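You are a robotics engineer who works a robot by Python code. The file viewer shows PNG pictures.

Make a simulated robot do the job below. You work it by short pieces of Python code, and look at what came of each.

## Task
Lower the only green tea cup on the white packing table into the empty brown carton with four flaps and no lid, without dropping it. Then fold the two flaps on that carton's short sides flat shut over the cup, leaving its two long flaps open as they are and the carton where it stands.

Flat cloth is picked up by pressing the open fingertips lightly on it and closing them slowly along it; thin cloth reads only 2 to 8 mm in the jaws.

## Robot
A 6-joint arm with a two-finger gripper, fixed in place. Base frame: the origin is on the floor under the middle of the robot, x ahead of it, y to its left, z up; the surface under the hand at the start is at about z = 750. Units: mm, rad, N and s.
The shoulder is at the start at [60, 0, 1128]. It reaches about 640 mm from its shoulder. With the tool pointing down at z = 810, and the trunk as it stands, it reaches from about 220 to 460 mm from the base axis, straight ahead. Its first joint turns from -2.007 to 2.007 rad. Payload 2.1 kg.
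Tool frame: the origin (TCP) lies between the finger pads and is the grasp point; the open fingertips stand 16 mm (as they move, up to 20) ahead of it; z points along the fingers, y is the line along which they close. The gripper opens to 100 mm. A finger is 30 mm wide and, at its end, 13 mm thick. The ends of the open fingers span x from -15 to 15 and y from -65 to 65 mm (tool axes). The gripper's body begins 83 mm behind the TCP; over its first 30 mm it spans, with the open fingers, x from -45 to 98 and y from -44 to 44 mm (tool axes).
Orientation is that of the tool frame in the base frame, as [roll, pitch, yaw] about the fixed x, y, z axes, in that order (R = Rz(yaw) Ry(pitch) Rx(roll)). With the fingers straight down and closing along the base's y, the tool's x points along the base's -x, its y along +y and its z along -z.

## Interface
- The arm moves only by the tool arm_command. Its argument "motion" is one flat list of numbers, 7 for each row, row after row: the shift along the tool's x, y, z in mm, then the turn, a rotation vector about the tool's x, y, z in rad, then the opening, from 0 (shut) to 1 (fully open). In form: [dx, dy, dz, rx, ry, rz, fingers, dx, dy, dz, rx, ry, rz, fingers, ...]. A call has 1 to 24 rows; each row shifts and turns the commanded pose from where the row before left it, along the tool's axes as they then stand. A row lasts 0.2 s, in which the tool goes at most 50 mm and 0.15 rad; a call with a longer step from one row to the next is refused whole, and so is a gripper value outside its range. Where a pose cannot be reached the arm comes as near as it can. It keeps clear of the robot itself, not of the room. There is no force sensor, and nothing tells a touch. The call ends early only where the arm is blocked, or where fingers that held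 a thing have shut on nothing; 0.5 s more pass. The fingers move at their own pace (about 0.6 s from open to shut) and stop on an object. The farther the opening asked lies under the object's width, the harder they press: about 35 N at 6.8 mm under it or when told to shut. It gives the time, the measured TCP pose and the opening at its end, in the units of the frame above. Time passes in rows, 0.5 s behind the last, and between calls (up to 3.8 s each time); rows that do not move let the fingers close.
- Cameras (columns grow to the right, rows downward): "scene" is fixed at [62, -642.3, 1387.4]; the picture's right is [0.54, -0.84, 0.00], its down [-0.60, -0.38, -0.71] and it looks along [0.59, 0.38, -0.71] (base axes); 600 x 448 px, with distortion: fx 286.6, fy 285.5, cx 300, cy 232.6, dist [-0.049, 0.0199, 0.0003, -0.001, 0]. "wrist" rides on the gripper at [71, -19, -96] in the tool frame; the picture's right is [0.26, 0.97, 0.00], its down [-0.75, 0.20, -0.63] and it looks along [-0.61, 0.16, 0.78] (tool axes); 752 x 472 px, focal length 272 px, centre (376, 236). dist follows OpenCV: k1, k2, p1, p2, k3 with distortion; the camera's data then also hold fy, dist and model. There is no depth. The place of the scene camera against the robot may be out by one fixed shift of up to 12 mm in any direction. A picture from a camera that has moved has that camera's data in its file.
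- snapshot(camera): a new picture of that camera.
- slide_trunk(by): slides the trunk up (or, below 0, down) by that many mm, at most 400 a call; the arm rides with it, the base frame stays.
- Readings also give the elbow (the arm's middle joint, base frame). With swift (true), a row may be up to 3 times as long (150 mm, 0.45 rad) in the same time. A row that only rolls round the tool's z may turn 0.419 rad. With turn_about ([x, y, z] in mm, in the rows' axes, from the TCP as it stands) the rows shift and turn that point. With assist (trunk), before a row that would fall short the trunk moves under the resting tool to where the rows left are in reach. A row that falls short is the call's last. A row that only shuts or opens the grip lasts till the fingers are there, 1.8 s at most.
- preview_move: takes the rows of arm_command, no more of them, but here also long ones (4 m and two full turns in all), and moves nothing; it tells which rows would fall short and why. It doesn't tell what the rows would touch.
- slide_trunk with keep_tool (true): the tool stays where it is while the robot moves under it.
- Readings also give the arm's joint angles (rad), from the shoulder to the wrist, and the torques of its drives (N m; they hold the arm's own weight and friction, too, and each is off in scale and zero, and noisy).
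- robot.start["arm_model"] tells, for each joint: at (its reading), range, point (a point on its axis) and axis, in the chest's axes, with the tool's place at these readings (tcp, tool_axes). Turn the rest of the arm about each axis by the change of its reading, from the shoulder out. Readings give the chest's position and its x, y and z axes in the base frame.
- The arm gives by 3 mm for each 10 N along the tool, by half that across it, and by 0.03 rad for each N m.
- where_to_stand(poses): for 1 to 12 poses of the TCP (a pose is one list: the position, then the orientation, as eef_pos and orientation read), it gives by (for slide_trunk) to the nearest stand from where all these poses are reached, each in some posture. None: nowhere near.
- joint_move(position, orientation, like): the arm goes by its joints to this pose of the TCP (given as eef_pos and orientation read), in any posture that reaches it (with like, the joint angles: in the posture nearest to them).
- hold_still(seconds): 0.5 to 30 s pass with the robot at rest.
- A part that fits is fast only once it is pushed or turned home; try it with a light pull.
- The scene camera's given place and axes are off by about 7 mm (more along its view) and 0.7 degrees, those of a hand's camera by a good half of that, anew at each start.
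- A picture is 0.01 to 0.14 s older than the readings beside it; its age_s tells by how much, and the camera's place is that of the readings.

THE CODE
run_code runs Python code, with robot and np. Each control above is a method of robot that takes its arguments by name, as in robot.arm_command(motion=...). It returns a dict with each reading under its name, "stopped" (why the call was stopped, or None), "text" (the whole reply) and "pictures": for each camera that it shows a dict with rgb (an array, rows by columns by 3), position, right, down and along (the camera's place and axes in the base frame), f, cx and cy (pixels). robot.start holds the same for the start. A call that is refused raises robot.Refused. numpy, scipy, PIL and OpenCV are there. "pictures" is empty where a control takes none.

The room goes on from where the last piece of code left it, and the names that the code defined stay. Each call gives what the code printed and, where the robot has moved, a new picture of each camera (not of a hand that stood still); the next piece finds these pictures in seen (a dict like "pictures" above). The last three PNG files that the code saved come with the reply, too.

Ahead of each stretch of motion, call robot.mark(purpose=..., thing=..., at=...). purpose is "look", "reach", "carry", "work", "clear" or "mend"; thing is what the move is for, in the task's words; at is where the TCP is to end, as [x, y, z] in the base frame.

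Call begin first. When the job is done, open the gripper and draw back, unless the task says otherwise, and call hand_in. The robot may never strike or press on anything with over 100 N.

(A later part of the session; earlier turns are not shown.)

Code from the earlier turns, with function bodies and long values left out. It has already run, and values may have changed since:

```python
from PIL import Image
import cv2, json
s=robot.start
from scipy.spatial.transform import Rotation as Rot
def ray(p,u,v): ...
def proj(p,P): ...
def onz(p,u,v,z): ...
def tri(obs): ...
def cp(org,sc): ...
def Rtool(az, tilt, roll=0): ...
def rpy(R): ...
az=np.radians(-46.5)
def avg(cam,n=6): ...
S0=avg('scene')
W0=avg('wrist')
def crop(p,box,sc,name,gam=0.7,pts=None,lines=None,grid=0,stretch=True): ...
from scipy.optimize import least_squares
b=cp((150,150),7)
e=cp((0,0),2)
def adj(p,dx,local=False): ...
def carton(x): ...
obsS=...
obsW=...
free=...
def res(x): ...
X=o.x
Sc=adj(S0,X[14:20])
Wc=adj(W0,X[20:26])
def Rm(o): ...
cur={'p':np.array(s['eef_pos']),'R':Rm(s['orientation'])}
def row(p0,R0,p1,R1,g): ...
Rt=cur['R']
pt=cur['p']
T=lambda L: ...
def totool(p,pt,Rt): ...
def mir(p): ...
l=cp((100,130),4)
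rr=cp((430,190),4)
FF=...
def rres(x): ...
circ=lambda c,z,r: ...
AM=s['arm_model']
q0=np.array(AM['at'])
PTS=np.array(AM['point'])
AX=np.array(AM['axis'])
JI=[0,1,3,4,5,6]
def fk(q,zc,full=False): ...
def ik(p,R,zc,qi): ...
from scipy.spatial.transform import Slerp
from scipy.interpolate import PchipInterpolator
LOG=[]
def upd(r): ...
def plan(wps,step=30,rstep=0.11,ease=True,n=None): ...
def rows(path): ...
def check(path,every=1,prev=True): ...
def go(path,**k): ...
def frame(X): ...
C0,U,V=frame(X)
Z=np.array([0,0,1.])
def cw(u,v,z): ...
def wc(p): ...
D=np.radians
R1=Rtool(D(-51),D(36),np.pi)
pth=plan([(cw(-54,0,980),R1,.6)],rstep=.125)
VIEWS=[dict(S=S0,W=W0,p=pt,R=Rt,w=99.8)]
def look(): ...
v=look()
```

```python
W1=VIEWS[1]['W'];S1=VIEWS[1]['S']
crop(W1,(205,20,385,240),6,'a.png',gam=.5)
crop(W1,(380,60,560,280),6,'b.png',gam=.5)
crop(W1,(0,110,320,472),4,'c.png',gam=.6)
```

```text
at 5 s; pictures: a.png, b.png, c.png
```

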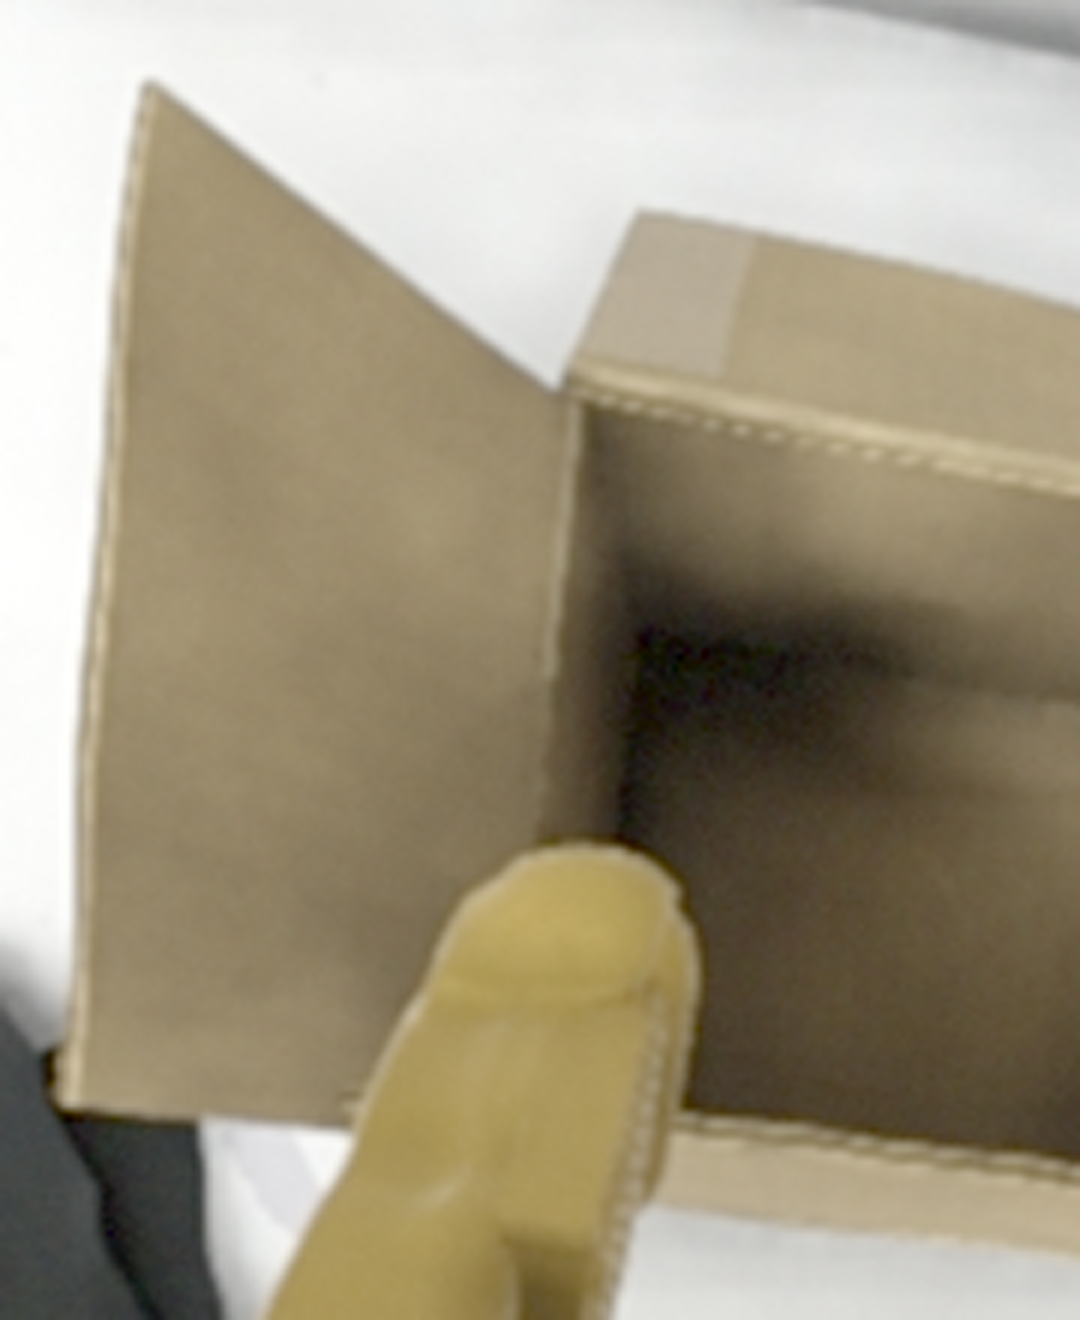

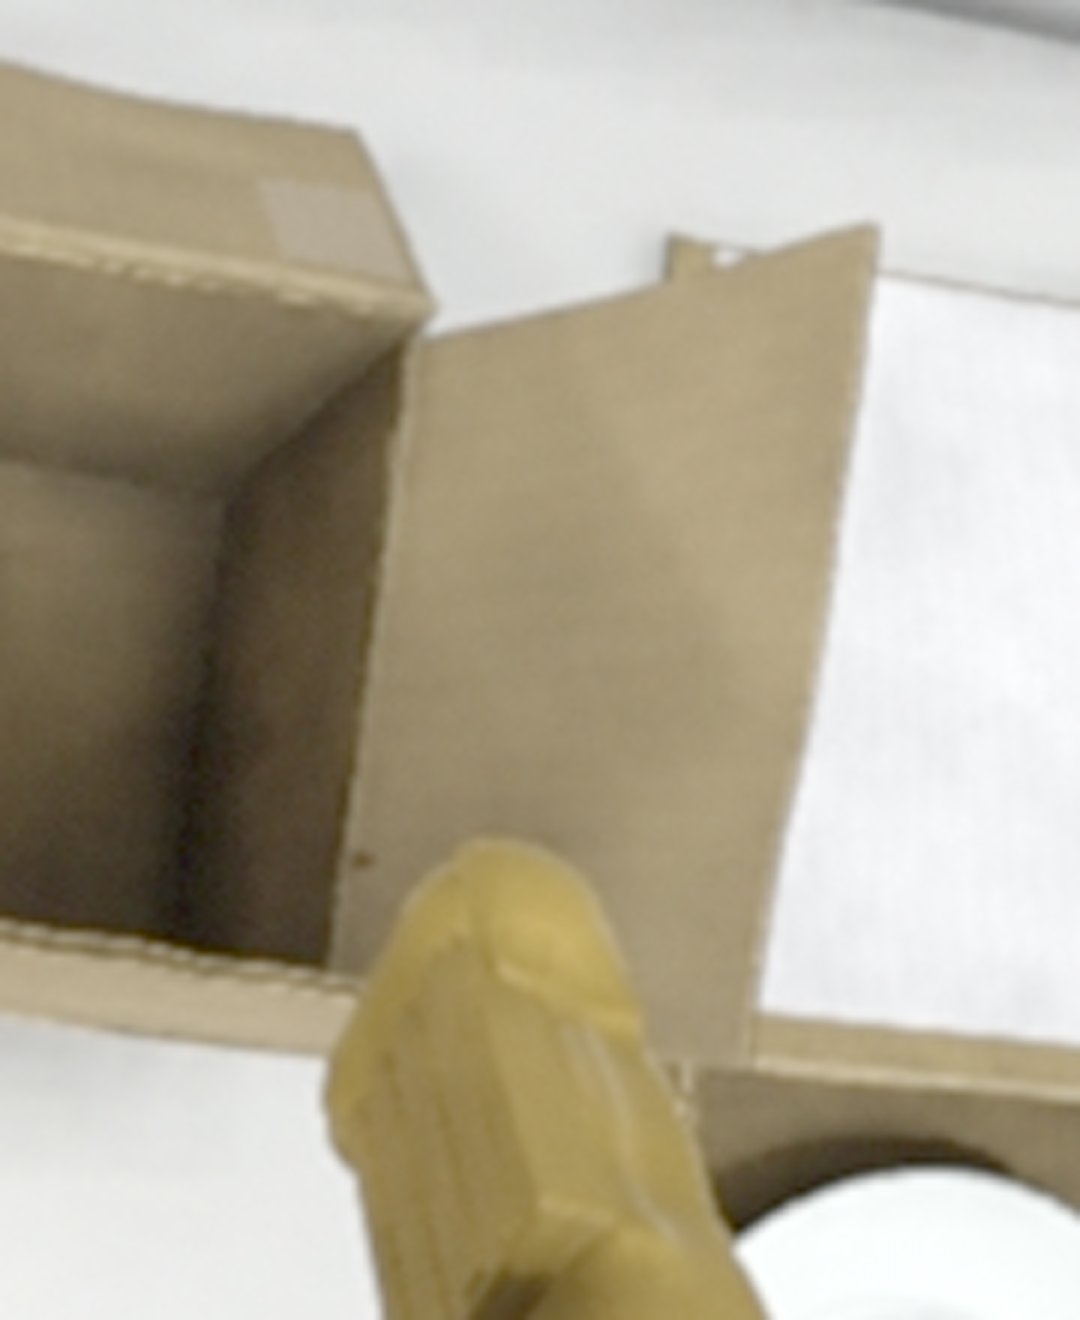

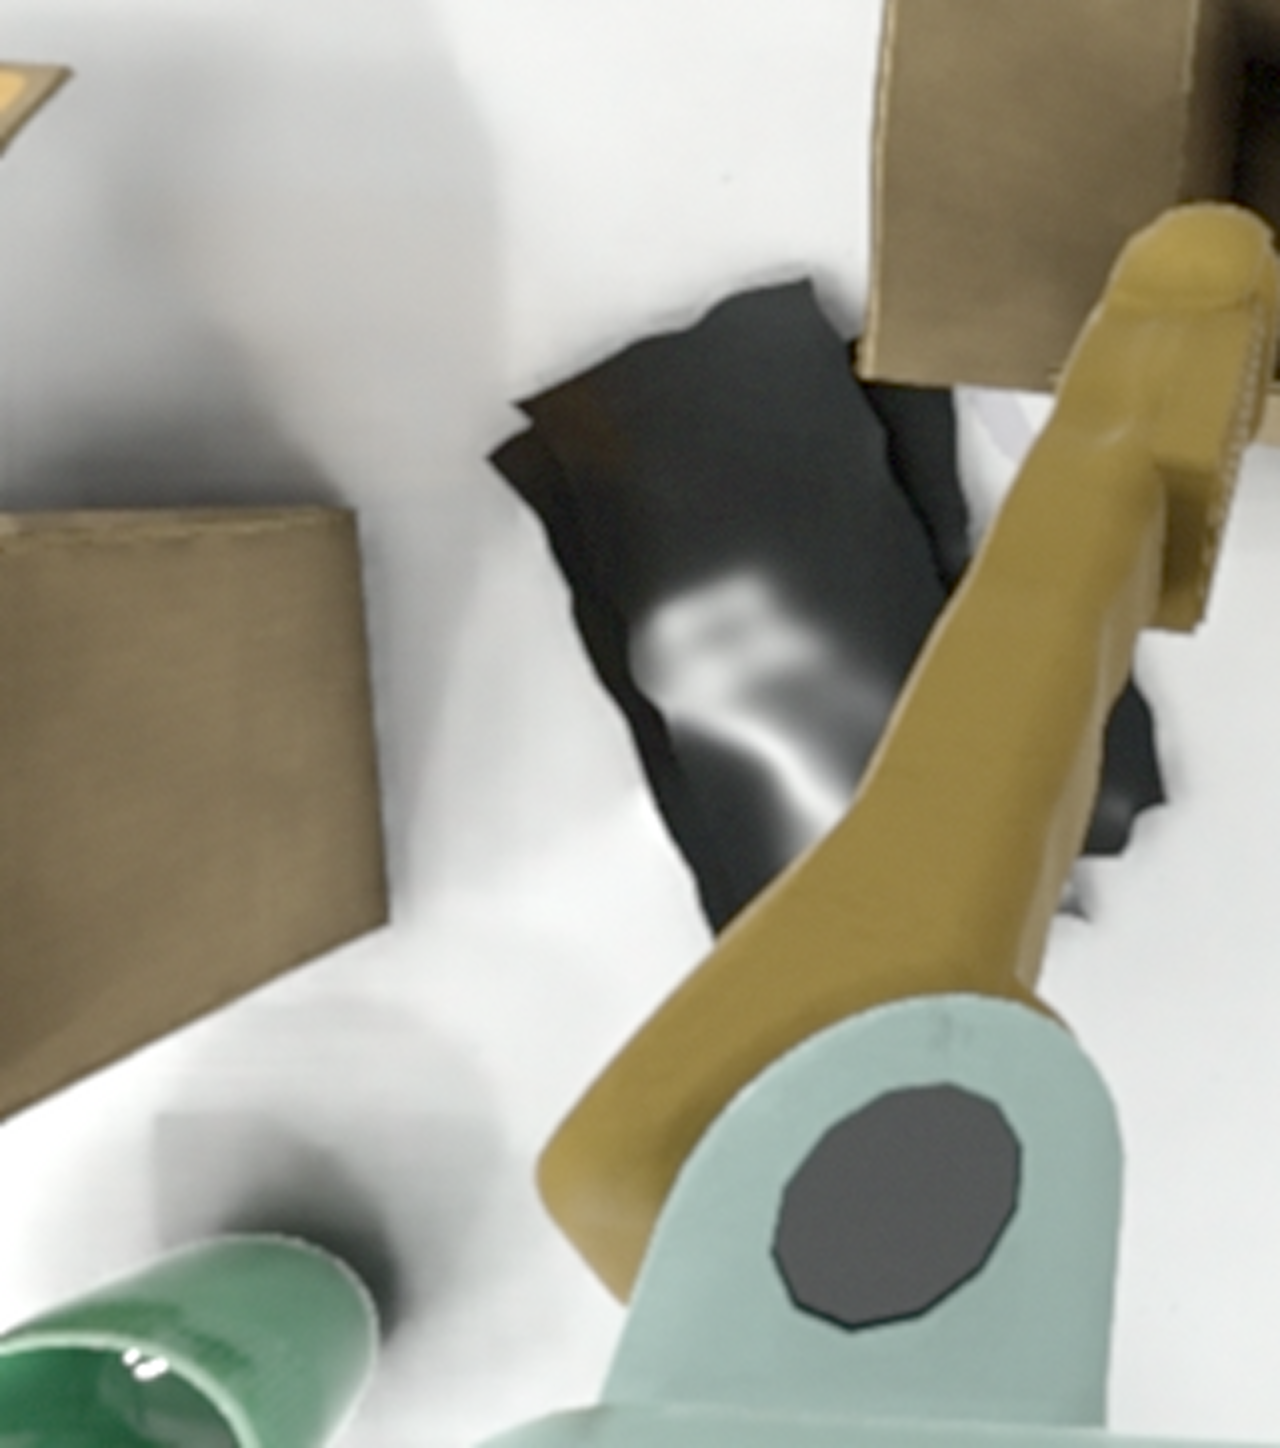

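```python
a1=cp((205,20),6);b1=cp((380,60),6);c1=cp((0,110),4);f1=cp((100,0),2.5);g0=cp((30,0),5);g1=cp((200,110),6)
OB=[]
def add(cam,dct,sg=.6):
    for k,q in dct.items(): OB.append((cam,k,np.array(q,float),sg))
add('S',obsS);add(0,{k:v for k,v in obsW.items() if k not in('T2','T4','B4')})
for i,f in enumerate(free): add('S',{'f%d'%i:f[0]});add(0,{'f%d'%i:f[1]})
add(1,{'S3':a1(148,78),'S4':a1(62,1108),'L3':a1(640,209),'T3':a1(563,380),'L4':a1(345,1105),'L2':b1(356,129),'T2':b1(432,322),'S2':b1(878,222),'S1':b1(752,1065),'f6':b1(672,232),'f0':c1(388,921),'f1':c1(355,509),'f2':c1(74,69),'p1':c1(487,457),'p2':c1(511,403),'p3':c1(1166,801),'q1':f1(1254,295),'q2':f1(1238,971),'q3':f1(938,967),'q4':f1(1231,319)},.8)
add('S',{'p1':b(783,487),'p2':b(815,490),'p3':b(815,755),'q1':e(806,791),'q2':e(426,877),'q3':e(422,692),'q4':e(784,774)})
names=sorted({o[1] for o in OB});names=[n for n in names if sum(o[1]==n for o in OB)>1]
TB=[('S',0,1,-1,g0(648,968)),('S',0,-1,-1,g0(696,943)),('S',0,1,1,g0(437,868)),('S',0,-1,1,g0(490,843)),('S',1,1,1,g1(523,716)),('S',1,-1,1,g1(488,745)),('S',1,1,-1,g1(505,580)),('S',1,-1,-1,g1(470,607)),('W',0,1,-1,l(580,160)),('W',0,1,1,rr(320,165)),('W',1,1,-1,a1(570,940)),('W',1,1,1,b1(520,940))]
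def cams(x,nv):
    Cm={'S':adj(S0,x[:6])}
    for i in range(nv): Cm[i]=adj(adj(VIEWS[i]['W'],x[6:12]),x[12+6*i:18+6*i])
    return Cm
def bundle():
    global CM,PP,XB
    nv=len(VIEWS);k=12+6*nv
    names=sorted({o[1] for o in OB});names=[n for n in names if sum(o[1]==n for o in OB)>1]
    Cm=cams(np.zeros(k),nv)
    x0=np.r_[np.zeros(k),8.5,58.3,9.5,36,13.4,10,44,-24,np.concatenate([tri([(Cm[o[0]],o[2]) for o in OB if o[1]==n])[0] for n in names])]
    def res(x):
        Cm=cams(x,nv);Pn=dict(zip(names,x[k+8:].reshape(-1,3)));r=[]
        for cam,n,q,sg in OB:
            if n in Pn: r+=list((proj(Cm[cam],Pn[n])[0]-q)/sg)
        for cam,i,sx,sy,q in TB:
            Xw=VIEWS[i]['p']+VIEWS[i]['R']@[sx*x[k],sy*x[k+1+2*i],x[k+2+2*i]]
            r+=list((proj(Cm['S' if cam=='S' else i],Xw)[0]-q)/(.8 if cam=='S' else 2.5))
        for sx,ff in((1,FF[0]),(-1,FF[1])):
            for sy,q in((-1,l(*ff[1])),(1,rr(*ff[2]))):
                r+=list((proj(adj(W0,x[6:12]),pt+Rt@[sx*x[k+5],sy*x[k+6],x[k+7]])[0]-q)/1.5)
        r+=list((x[k:k+5]-x0[k:k+5])/[1.5,1,1,2,1])
        r+=list(x[:6]/[6,6,9,.009,.009,.009])+list(x[6:12]/[3,3,4,.005,.005,.005])+list(x[12:k]/np.tile([.4,.4,.4,.0015,.0015,.0015],nv))
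        zs=np.array([Pn[n][2] for n in TAB if n in Pn]);r+=list((zs-zs.mean())/.7)+[(zs.mean()-750)/3]
        return np.array(r)
    o=least_squares(res,x0,x_scale='jac',loss='soft_l1');XB=o.x
    CM=cams(XB,nv);PP=dict(zip(names,XB[k+8:].reshape(-1,3)))
    print('cost',o.cost,len(o.fun),'scene',XB[:6],'wrist',XB[6:12],'fing',XB[k:k+8])
    for n in names: print(n,PP[n].round(1),wc(PP[n]).round(1),[(o_[0],(proj(CM[o_[0]],PP[n])[0]-o_[2]).round(1).tolist()) for o_ in OB if o_[1]==n])
TAB=['B1','f0','f1','f7']
bundle()
```

```text
cost 59.941649500718896 188 scene [ 7.521  9.593 -9.675 -0.001  0.004  0.008] wrist [-1.478 -1.504  6.185  0.005 -0.006 -0.001] fing [  9.141  58.486   9.893  37.373  12.961   9.611  42.809 -19.71 ]
B1 [ 360.8 -424.1  748.3] [-54.2 -74.8 748.3] [('S', [-0.0, -0.1]), (0, [-0.0, -0.0])]
L1 [ 368.1 -427.8  927. ] [-46.4 -72.1 927. ] [('S', [-0.3, 1.3]), (0, [-0.1, 0.4])]
L2 [ 477.3 -543.5  798.3] [112.7 -74.4 798.3] [('S', [0.1, -0.1]), (1, [0.0, 0.1])]
L3 [ 576.5 -448.3  796.9] [113.6  63.1 796.9] [('S', [-0.1, 0.1]), (1, [-0.0, -0.1])]
L4 [ 464.2 -333.9  928.7] [-46.7  62.3 928.7] [('S', [-0.2, 0.0]), (1, [0.0, -0.1])]
S1 [ 341.1 -450.4  904.1] [ -49.1 -107.2  904.1] [('S', [0.2, 0.7]), (0, [0.0, 0.4]), (1, [0.1, 0.2])]
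S2 [ 413.9 -525.8  905. ] [  55.8 -107.6  905. ] [('S', [-0.6, 0.3]), (0, [0.3, -0.1]), (1, [0.3, -0.5])]
S3 [ 561.5 -383.2  904.9] [ 56.4  97.6 904.9] [('S', [0.2, -0.2]), (1, [0.0, 0.1])]
S4 [ 486.7 -307.4  903.9] [-50.   96.9 903.9] [('S', [-0.5, -0.4]), (0, [0.5, 0.4]), (1, [0.6, -0.3])]
T1 [ 361.8 -426.7  846.8] [-51.6 -75.8 846.8] [('S', [0.4, -0.9]), (0, [0.1, -0.4])]
T2 [ 440.2 -507.6  843.6] [ 61.1 -76.  843.6] [('S', [-0.2, 0.1]), (1, [0.0, -0.1])]
T3 [ 541.3 -410.2  843.6] [ 61.7  64.4 843.6] [('S', [0.5, -0.3]), (1, [0.0, 0.2])]
f0 [494.2 -64.1 748.3] [-219.2  271.8  748.3] [('S', [0.4, -0.2]), (0, [-0.1, -0.3]), (1, [-0.2, 0.3])]
f1 [ 586.6 -136.9  748.3] [-102.6  287.4  748.3] [('S', [0.0, 0.5]), (0, [-0.2, -0.3]), (1, [-0.4, 0.0])]
f2 [ 665.7 -198.   806.3] [ -3.6 301.5 806.3] [('S', [0.7, 0.3]), (0, [-0.1, -0.2]), (1, [-0.2, 0.2])]
f3 [ 717.7 -122.6  816.2] [-21.5 391.3 816.2] [('S', [-0.0, 0.1]), (0, [0.0, 0.1])]
f4 [561.6  22.4 859.9] [-234.2  380.5  859.9] [('S', [-0.0, 0.1]), (0, [-0.0, 0.1])]
f5 [646.6 -57.7 868.2] [-117.5  385.6  868.2] [('S', [-0.0, 0.0]), (0, [0.0, 0.0])]
f6 [ 426.4 -622.1  746.4] [ 133.5 -165.8  746.4] [('S', [-0.0, -0.1]), (0, [-0.2, -0.1]), (1, [-0.4, 0.0])]
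f7 [ 480.6 -284.2  748.3] [-70.9 108.7 748.3] [('S', [0.1, -0.2]), (0, [0.1, -0.2])]
p1 [ 576.8 -172.2  748.3] [-84.2 255.7 748.3] [(1, [0.1, -0.2]), ('S', [-0.4, -0.1])]
p2 [ 585.2 -185.7  746.2] [-68.6 252.3 746.2] [(1, [0.0, -0.0]), ('S', [-0.1, -0.0])]
p3 [ 387.  -264.5  802.3] [-150.3   55.4  802.3] [(1, [0.2, -0.4]), ('S', [-23.2, -0.2])]
q1 [ 307.5 -741.9  748.3] [ 136.5 -334.6  748.3] [(1, [-0.0, 0.1]), ('S', [0.1, -0.1])]
q2 [  48.8 -481.2  795.3] [-230.7 -338.2  795.3] [(1, [-0.1, 0.3]), ('S', [0.2, 0.1])]
q3 [ 167.2 -361.3  793.5] [-234.1 -169.8  793.5] [(1, [-0.1, 0.4]), ('S', [0.4, 0.1])]
q4 [ 308.1 -716.1  754.4] [ 118.5 -316.1  754.4] [(1, [0.0, -0.3]), ('S', [-0.2, 0.1])]
at 5 s; pictures: none, as the robot has not moved
```

```python
OB=[o for o in OB if o[1]!='p3']
import io,contextlib
with contextlib.redirect_stdout(io.StringIO()) as f_: bundle()
print(f_.getvalue()[:1500])
C0=C0+3.5*U-5.3*V
R1=Rtool(D(-50),D(36),np.pi)
p1=plan([(cw(-24,0,932),R1,.6)],step=22)
check(p1,5)
r=go(p1)
robot.mark(purpose="work",thing="bend the near long flap of the carton farther open, out of the hand's way",at=[float(v) for v in cw(-112,0,848)])
p2=plan([(cw(-52,0,926),R1,.6)],step=9)
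r=go(p2)
def wire(aN=86,aA=120,aB=120,du=0,dv=0):
    w,ln,z0,z1=57,70,749,848
    c_=lambda u,v,z:cw(u+du,v+dv,z)
    L=[[c_(-w,-ln,z),c_(w,-ln,z),c_(w,ln,z),c_(-w,ln,z),c_(-w,-ln,z)] for z in(z0,z1)]
    L.append([c_(-56,-69,850),c_(-56+78*np.cos(D(aN)),-68,850+78*np.sin(D(aN))),c_(-56+78*np.cos(D(aN)),68,850+78*np.sin(D(aN))),c_(-56,69,850)])
    for sg,an in((-1,aA),(1,aB)):
        vv=sg*(69-66*np.cos(D(an)));zz=847+66*np.sin(D(an));L.append([c_(-53,sg*69,847),c_(-53,vv,zz),c_(53,vv,zz),c_(53,sg*69,847)])
    return L
def snap(n=3):
    return adj(avg('scene',n),XB[:6]),adj(avg('wrist',n),XB[6:12])
Sx,Wx=snap()
crop(Wx,(150,0,650,400),2.5,'a.png',gam=.6,lines=wire(98))
crop(Sx,(230,170,360,310),7,'b.png',gam=.55,lines=wire(98))
```

```text
cost 21.927858601361045 184 scene [ 7.377  9.731 -9.689 -0.001  0.004  0.008] wrist [-1.5   -1.484  5.903  0.005 -0.006 -0.001] fing [  9.138  58.549   9.909  37.415  12.979   9.632  42.901 -19.804]
B1 [ 360.8 -424.2  748.4] [-54.1 -74.8 748.4] [('S', [-0.0, -0.1]), (0, [-0.0, -0.0])]
L1 [ 368.1 -427.9  927.1] [-46.3 -72.1 927.1] [('S', [-0.3, 1.2]), (0, [-0.1, 0.4])]
L2 [ 477.3 -543.5  798.3] [112.7 -74.5 798.3] [('S', [0.1, -0.1]), (1, [0.0, 0.1])]
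L3 [ 576.7 -448.3  796.8] [113.7  63.2 796.8] [('S', [-0.1, 0.1]), (1, [-0.0, -0.1])]
L4 [ 464.3 -333.8  928.6] [-46.7  62.4 928.6] [('S', [-0.3, 0.0]), (1, [0.0, -0.1])]
S1 [ 341.  -450.4  904.3] [ -49.1 -107.3  904.3] [('S', [0.1, 0.6]), (0, [0.0, 0.3]), (1, [0.1, 0.2])]
S2 [ 413.9 -525.9  905.1] [  55.9 -107.7  905.1] [('S', [-0.6, 0.3]), (0, [0.3, -0.1]), (1, [0.3, -0.5])]
S3 [ 561.8 -383.2  904.7] [ 56.6  97.9 904.7] [('S', [0.2, -0.2]), (1, [0.0, 0.1])]
S4 [ 486.7 -307.3  904. ] [-50.  97. 904.] [('S', [-0.6, -0.4]), (0, [0.6, 0.4]), (1, [0.7, -0.3])]
T1 [ 361.8 -426.8  846.8] [-51.5 -75.9 846.8] [('S', [0.4, -0.9]), (0, [0.1, -0.4])]
T2 [ 440.2 -507.7  843.7] [ 61.2 -76.1 843.7] [('S', [-0.2, 0.1]), (1, [0.0, -0.1])]
T3 [ 541.5 -410.2  843.5] [ 61.8  64.5 843.5] [('S', [0.5, -0.3]), (1, [-0.0, 0.2])]
f0 [494.2 -64.  748.3] [-219.3  272.   748.3] [('S', [0.3, -0.2]), (0, [-0.1, -0.3]), (1, [-0.1, 0.2])]
f1 [ 586.7 -136.8  748.4] [-102.6  287.5  748.4] [('S', [-0.1, 0.5]), (0, [-0.2, -0.3]), (1, [-0.3, -0.0])]
f2 [ 665.8 -19
0 [ 416. -376.  975.] [ 0.78  0.98  1.1  -0.15  0.44 -2.92] 0.0 wd 389.8
4 [ 434. -400.  932.] [ 0.8   1.32  0.61 -0.08  0.58 -3.02] 0.0 wd 418.8
5 every row is in reach
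t 6.5 p [434.6, -396.9, 935.8] o [3.141, -0.628, -0.87] w 58.9 q [0.796, 1.293, 0.0, 0.654, -0.082, 0.569, -3.012] tq [-0.22, -9.51, 0.16, -3.24, -0.02, -0.76, -0.02] zc 1128.9 stopped None
err [0.6 2.9 3.8] [ 0.001 -0.    -0.002]
t 8.0 p [413.6, -382.0, 922.0] o [3.139, -0.628, -0.87] w 58.9 q [0.806, 1.131, 0.0, 1.063, -0.12, 0.323, -2.978] tq [-0.55, -8.95, 0.18, -3.3, 0.01, -0.64, 0.03] zc 1128.9 stopped None
err [-0.9 -2.3 -4. ] [-0.001 -0.    -0.002]
at 8 s; pictures: scene, wrist, a.png, b.png
```

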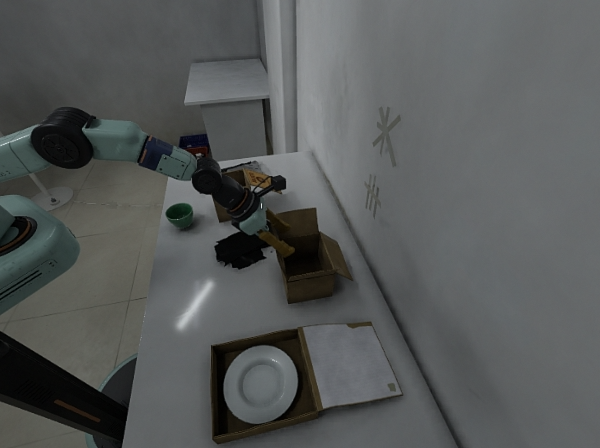

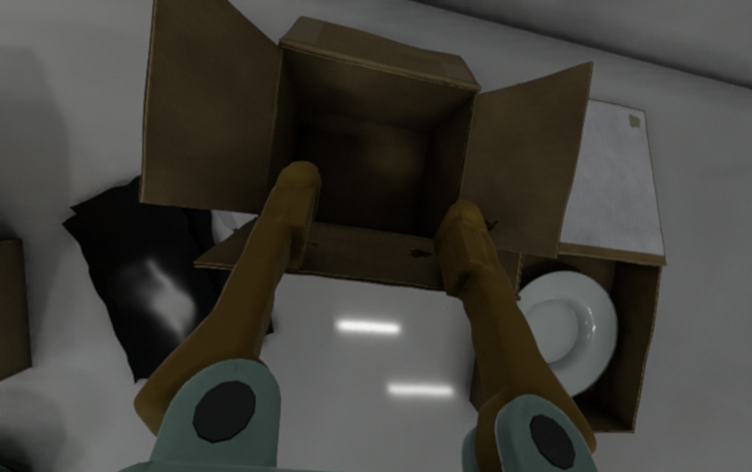

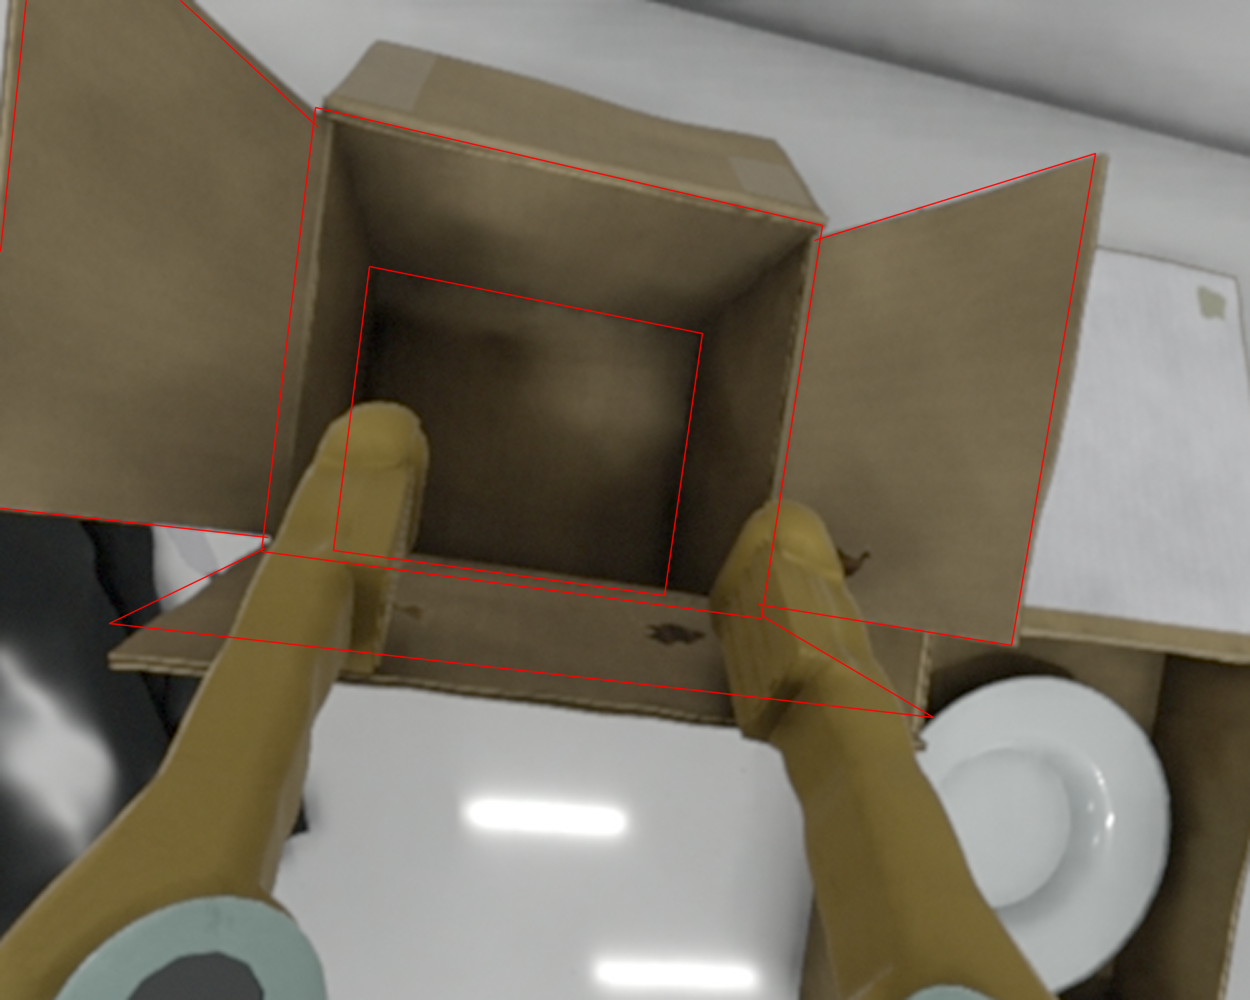

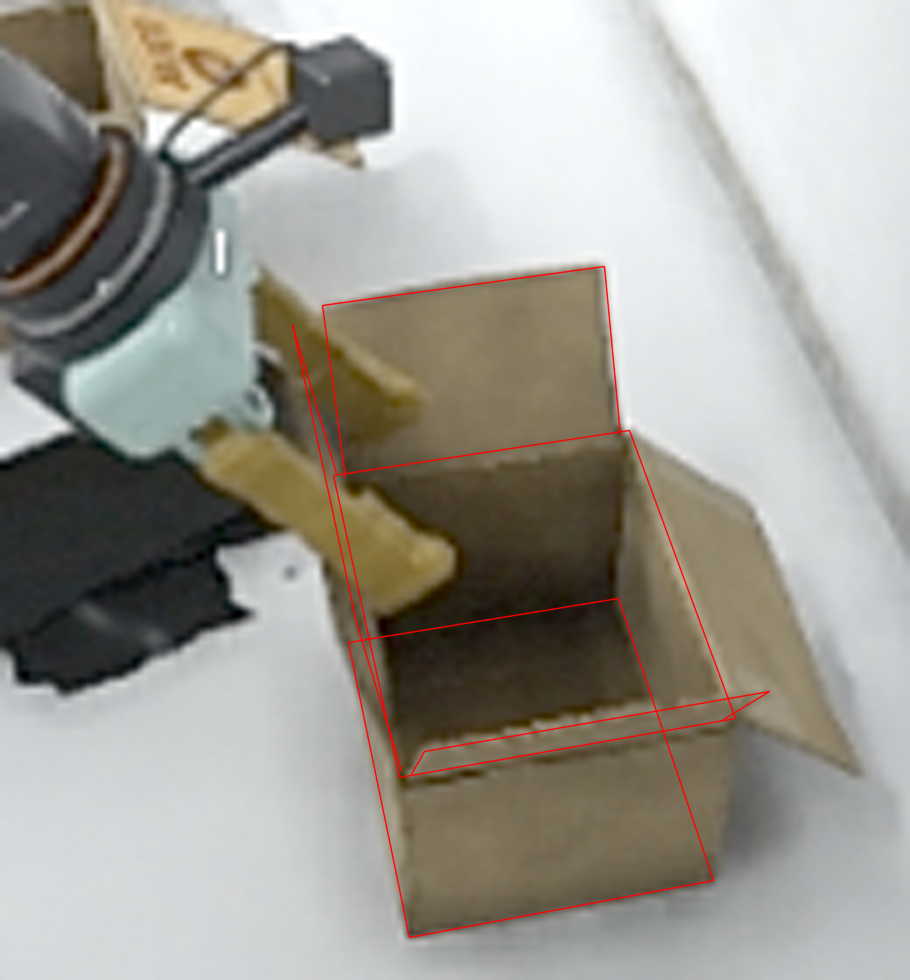

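```python
def go(path,**k):
    r=robot.arm_command(motion=rows(path),**k);upd(r);cur['g']=float(path[-1][2])
    cur['mp'],cur['mR']=cur['p'],cur['R']
    print('carton uvz',wc(cur['mp']).round(1),'err',(wc(cur['p'])-wc(path[-1][0])).round(1),Rot.from_matrix(path[-1][1].T@cur['R']).as_rotvec().round(3))
    if r['stopped'] is None: cur['p'],cur['R']=np.array(path[-1][0]),path[-1][1]
    else: print(r['text'])
    LOG.append(r);return r
def flapN(al,tilt,l=58,side=1,yaw=-51,g=.6):
    R=Rtool(D(yaw),D(tilt),np.pi);a_=D(al)
    dvec=U*np.cos(a_)+Z*np.sin(a_);n=side*(U*np.sin(a_)-Z*np.cos(a_))
    offs=[R@np.array([sx*9,0,13.]) for sx in(-1,1)];mid=R@np.array([0,0,13.])
    p=cw(-56,0,850)+l*dvec-mid
    p=p+n*(8-min((o_-mid)@n for o_ in offs))
    return p,R,g
wp=[flapN(al,t,l_) for al,t,l_ in[(120,30,60),(140,23,59),(160,17,58),(180,13,58),(195,11,58),(208,10,58)]]
for w_ in wp: print(wc(w_[0]).round(1))
pth=plan(wp,step=10,rstep=.06);check(pth)
```

```text
[-77.8   0.6 921.7]
[-96.    0.5 912.1]
[-109.7    0.3  894.9]
[-116.9    0.3  872.7]
[-116.7    0.2  856.1]
[-114.5    0.2  845.1]
0 [ 412. -379.  922.] [ 0.81  1.12  1.08 -0.13  0.33 -2.97] 0.0 wd 391.3
1 [ 407. -374.  922.] [ 0.8   1.1   1.11 -0.13  0.35 -2.96] 0.0 wd 388.9
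2 [ 402. -366.  922.] [ 0.8   1.08  1.14 -0.12  0.38 -2.96] 0.0 wd 386.2
3 [ 396. -360.  922.] [ 0.8   1.06  1.16 -0.11  0.42 -2.96] 0.0 wd 384.7
4 [ 390. -354.  918.] [ 0.8   1.06  1.14 -0.08  0.49 -2.99] 0.0 wd 386.6
5 [ 385. -348.  913.] [ 0.81  1.08  1.1  -0.06  0.56 -3.01] 0.0 wd 389.7
6 [ 380. -344.  906.] [ 0.81  1.1   1.07 -0.05  0.61 -3.02] 0.0 wd 392.3
7 [ 376. -340.  899.] [ 0.81  1.13  1.02 -0.04  0.67 -3.03] 0.0 wd 395.8
8 [ 373. -337.  891.] [ 0.81  1.17  0.97 -0.03  0.72 -3.04] 0.0 wd 399.5
9 [ 371. -334.  882.] [ 0.81  1.21  0.93 -0.03  0.75 -3.04] 0.0 wd 402.2
10 [ 369. -333.  873.] [ 0.81  1.26  0.86 -0.02  0.79 -3.05] 0.0 wd 407.0
11 [ 369. -333.  864.] [ 0.81  1.32  0.77 -0.02  0.84 -3.05] 0.0 wd 412.2
12 [ 370. -333.  855.] [ 0.82  1.4   0.65 -0.02  0.9  -3.06] 0.0 wd 417.4
13 [ 370. -334.  848.] [ 0.82  1.48  0.5  -0.02  0.98 -3.06] 0.0 wd 421.9
14 [ 371. -335.  845.] [ 0.82  1.57  0.34 -0.01  1.06 -3.06] 0.0 wd 424.2
15 would fall short: row 11 (row 11: joint 6 at its end (1 is at the shoulder); short by 9.0 mm and 0.035 rad; no clear posture reaches the last pose from here; it does with the tool turned by [-0.035, -0.262, 0.035] rad about the base axes; with assist the robot looks for a place from which the rows are in reach)
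at 8 s; pictures: scene, wrist
```

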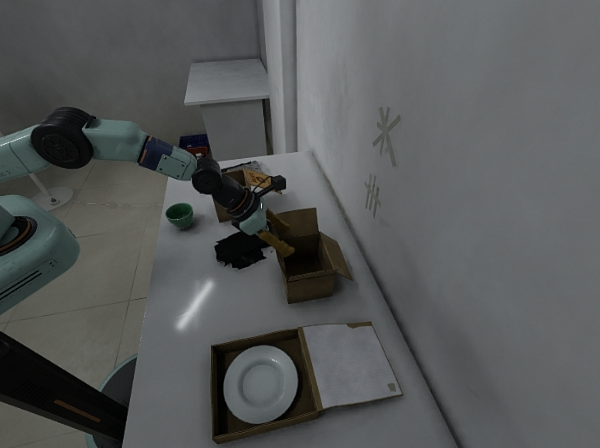

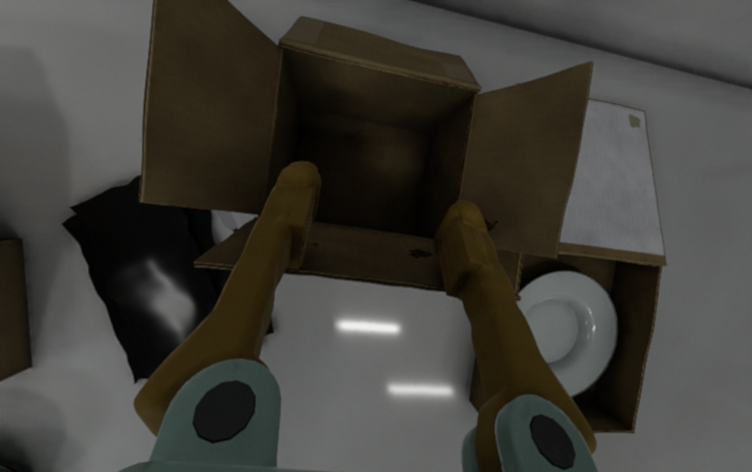

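```python
wp=[flapN(al,t,l_,yaw=y) for al,t,l_,y in[(120,31,60,-51.5),(140,25,59,-53),(160,22,58,-54),(183,21,58,-55)]]
pth=plan(wp,step=10,rstep=.06);check(pth,3)
if 'every row' in robot.preview_move(motion=rows(pth))['text']:
    r=go(pth)
    Sx,Wx=snap()
    crop(Wx,(100,0,650,440),2.2,'a.png',gam=.6,lines=wire(183))
    crop(Sx,(230,170,360,310),7,'b.png',gam=.55,lines=wire(183))
```

```text
0 [ 412. -379.  922.] [ 0.81  1.12  1.08 -0.13  0.32 -2.96] 0.0 wd 390.9
3 [ 395. -359.  921.] [ 0.8   1.04  1.2  -0.15  0.38 -2.91] 0.0 wd 381.1
6 [ 379. -342.  905.] [ 0.79  1.06  1.2  -0.12  0.48 -2.91] 0.0 wd 381.0
9 [ 370. -333.  880.] [ 0.79  1.1   1.23 -0.13  0.45 -2.87] 0.0 wd 377.9
11 [ 368. -331.  870.] [ 0.79  1.13  1.23 -0.14  0.43 -2.85] 0.0 wd 378.3
12 every row is in reach
t 10.7 p [369.8, -331.7, 871.8] o [-3.132, -0.372, -0.961] w 58.9 q [0.796, 1.115, 0.0, 1.234, -0.12, 0.426, -2.88] tq [-0.46, -8.35, 0.12, -2.26, -0.07, -0.49, 0.07] zc 1128.9 stopped None
carton uvz [-117.6    1.4  871.8] err [1.5 0.7 1.9] [0.009 0.005 0.001]
at 11 s; pictures: scene, wrist, a.png, b.png
```

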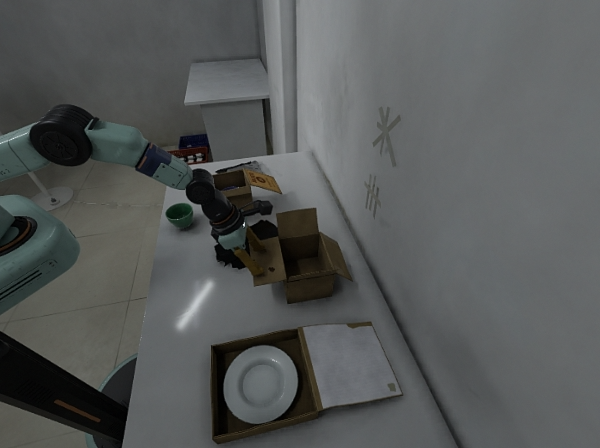

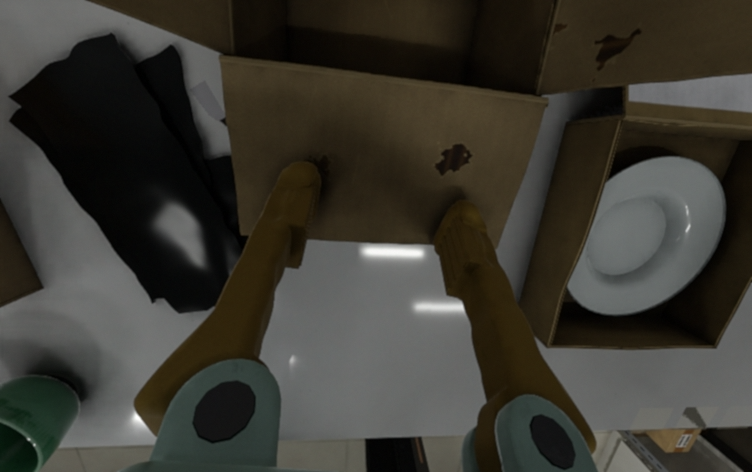

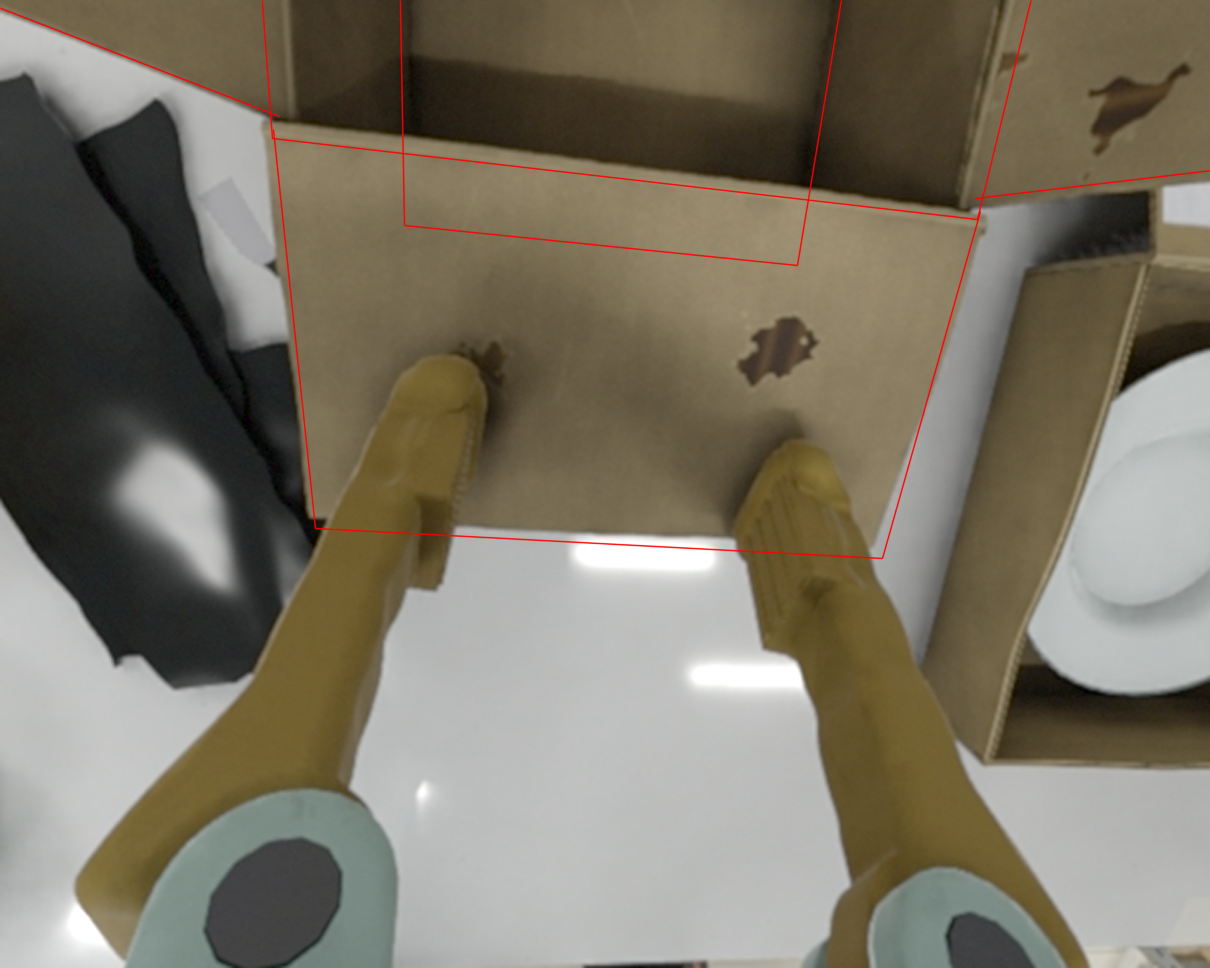

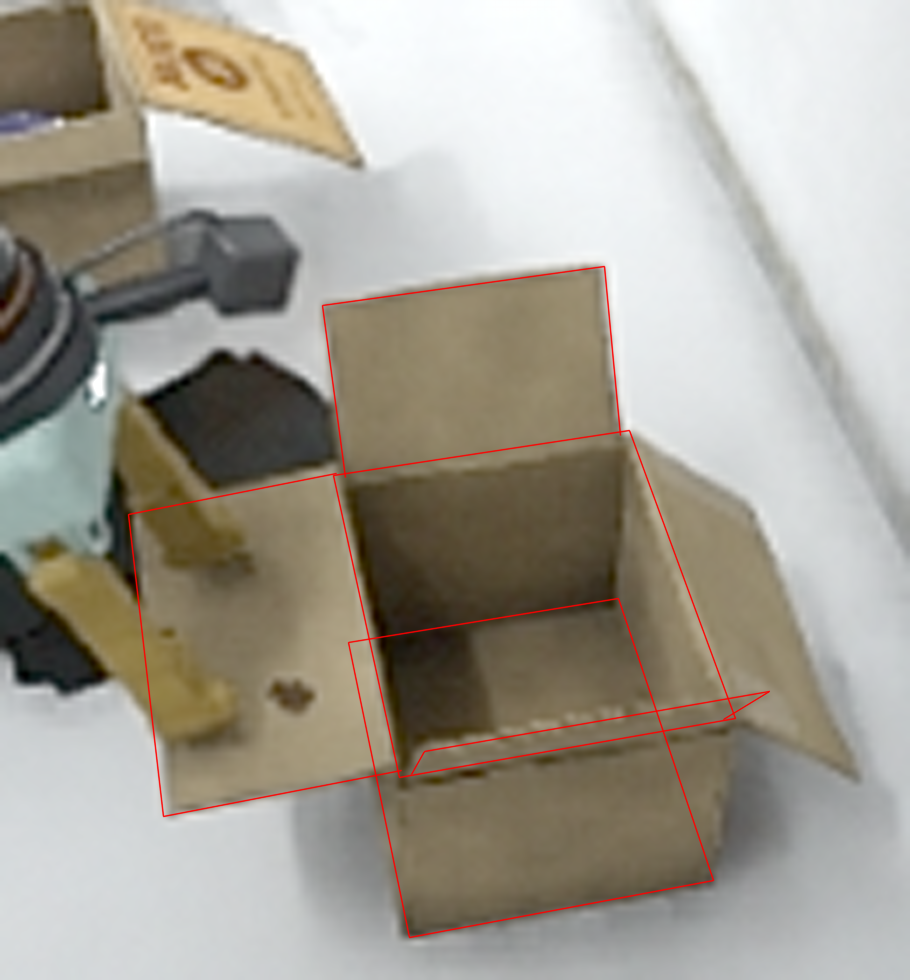

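```python
def look():
    v=dict(S=avg('scene',4),W=avg('wrist',4),p=cur['mp'].copy(),R=cur['mR'].copy(),w=cur['w']);VIEWS.append(v);return v
v=look()
wp=[flapN(al,t,l_,yaw=y) for al,t,l_,y in[(198,20,57,-55),(213,20,56,-55)]]
pth=plan(wp,step=9,rstep=.06);check(pth,3)
if 'every row' in robot.preview_move(motion=rows(pth))['text']:
    r=go(pth)
    Sx,Wx=snap()
    crop(Wx,(100,0,650,440),2.2,'a.png',gam=.6,lines=wire(211))
    crop(Sx,(230,170,360,310),7,'b.png',gam=.55,lines=wire(211))
```

```text
0 [ 368. -331.  867.] [ 0.79  1.14  1.22 -0.14  0.43 -2.86] 0.0 wd 379.2
3 [ 370. -333.  848.] [ 0.79  1.23  1.11 -0.13  0.46 -2.87] 0.0 wd 388.5
5 [ 373. -336.  840.] [ 0.79  1.27  1.06 -0.13  0.47 -2.87] 0.0 wd 393.0
6 every row is in reach
t 12.4 p [374.3, -334.4, 840.3] o [-3.132, -0.352, -0.961] w 58.9 q [0.794, 1.264, 0.0, 1.075, -0.106, 0.456, -2.889] tq [-0.27, -8.29, 0.19, -2.75, 0.01, -0.46, 0.0] zc 1128.9 stopped None
carton uvz [-112.5    2.8  840.3] err [0.3 2.1 0.2] [0.009 0.003 0.001]
at 12 s; pictures: scene, wrist, a.png, b.png
```

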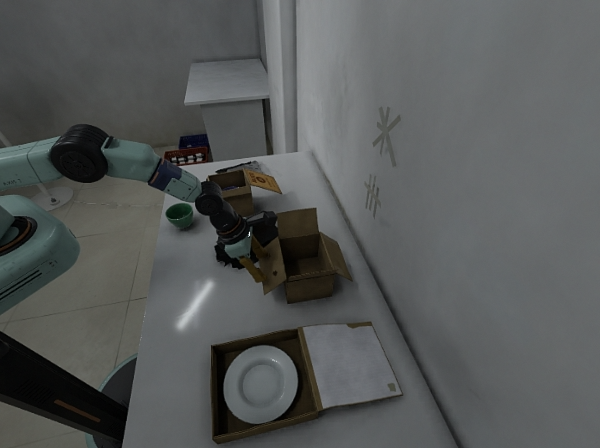

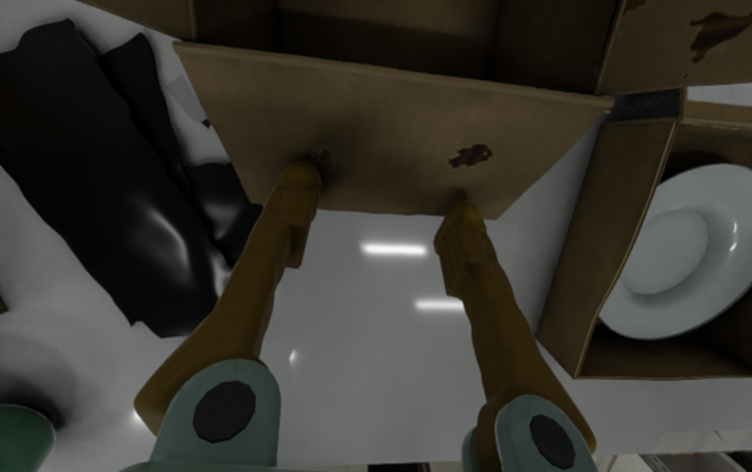

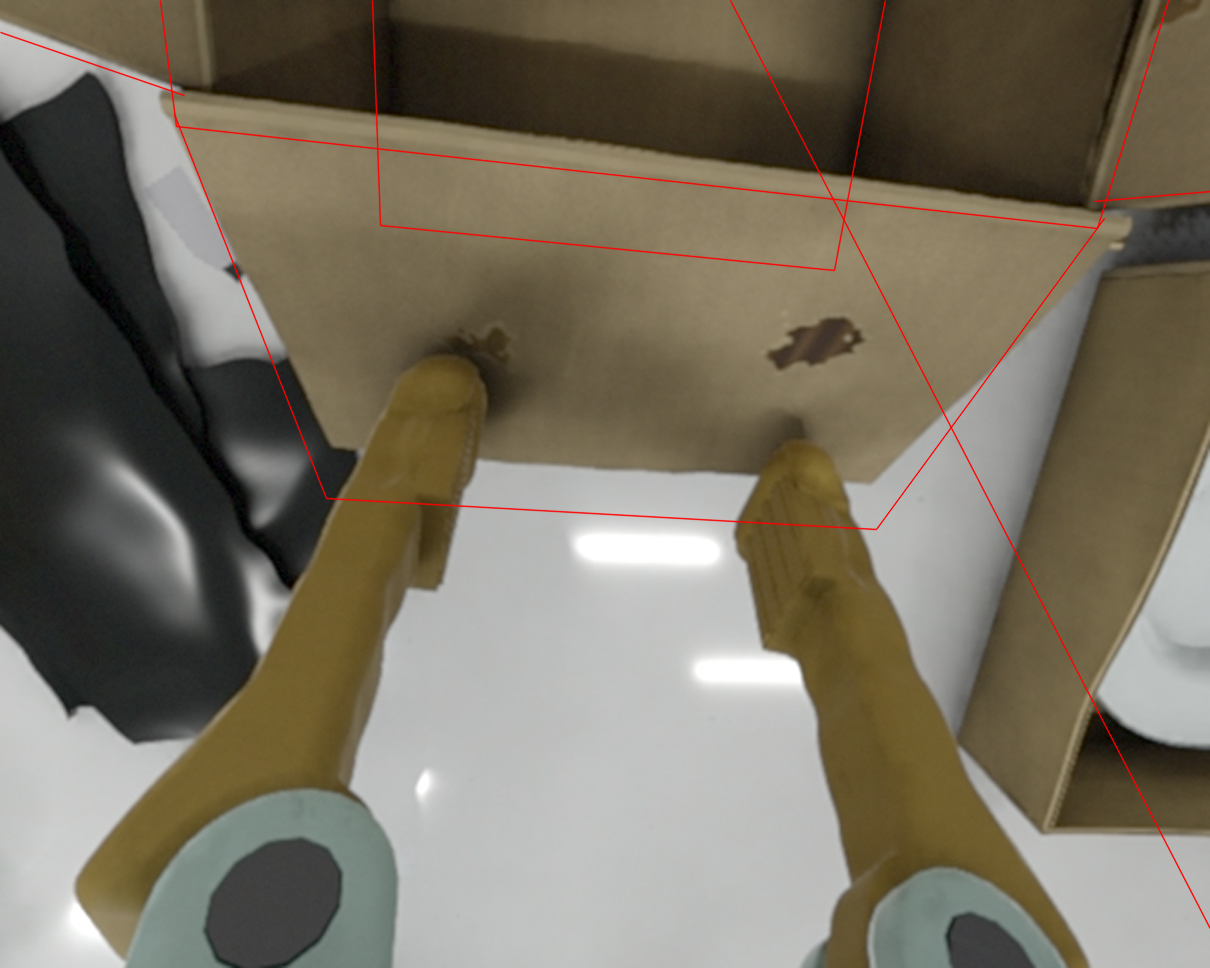

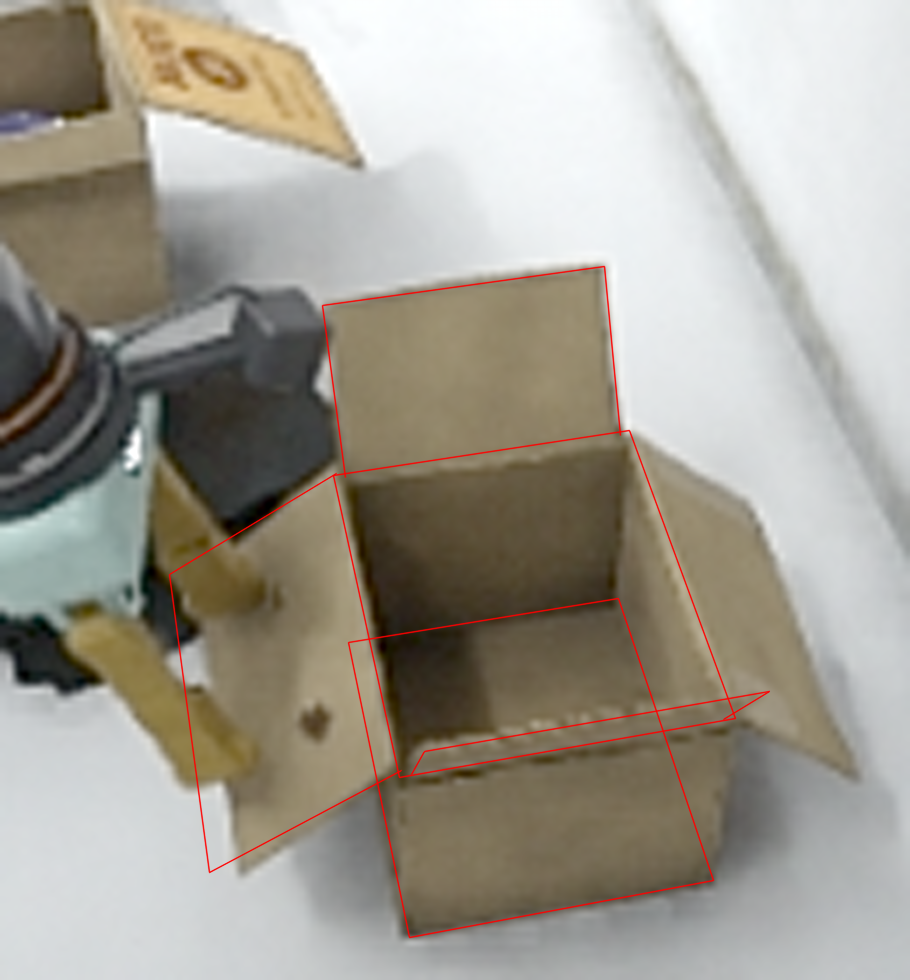

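```python
v=look()
W2=VIEWS[2]['W'];W3=VIEWS[3]['W']
def tiles(items,name,half=14,sc=12,cols=4,gam=.55):
    out=[];fs=[]
    for i,(p,(u,v)) in enumerate(items):
        u=int(round(u));v=int(round(v));im=np.pad(p['rgb'],((half,half),(half,half),(0,0)))[v:v+2*half,u:u+2*half].astype(np.float32)
        im=np.clip(im/im.max(),0,1)**gam;t=(np.clip(cv2.resize(im,None,fx=sc,fy=sc,interpolation=cv2.INTER_CUBIC),0,1)*255).astype(np.uint8);t[0]=255;t[:,0]=255;out.append(t)
        T_=2*half*sc;fs.append(cp((u-half-(i%cols)*2*half,v-half-(i//cols)*2*half),sc))
    while len(out)%cols: out.append(out[0]*0)
    Image.fromarray(np.vstack([np.hstack(out[i:i+cols]) for i in range(0,len(out),cols)])).save(name);return fs
Wc2=adj(W2,XB[6:12]);Wc3=adj(W3,XB[6:12])
its=[(W2,(221,57)),(W2,(546,101)),(W3,(176,44)),(W3,(611,103)),(W2,proj(Wc2,PP['q3'])[0]),(W2,proj(Wc2,PP['q2'])[0]),(W2,proj(Wc2,PP['f0'])[0]),(W2,proj(Wc2,PP['p1'])[0]),(W3,proj(Wc3,PP['q3'])[0]),(W2,(172,45)),(W3,(140,33)),(W2,(111,34)),(W3,(69,19)),(W1,(202,179)),(W2,(153,302)),(W3,(131,325))]
fs=tiles(its,'a.png',half=12,sc=12)
crop(W2,(0,350,120,472),8,'b.png',gam=.6)
```

```text
at 12 s; pictures: a.png, b.png
```

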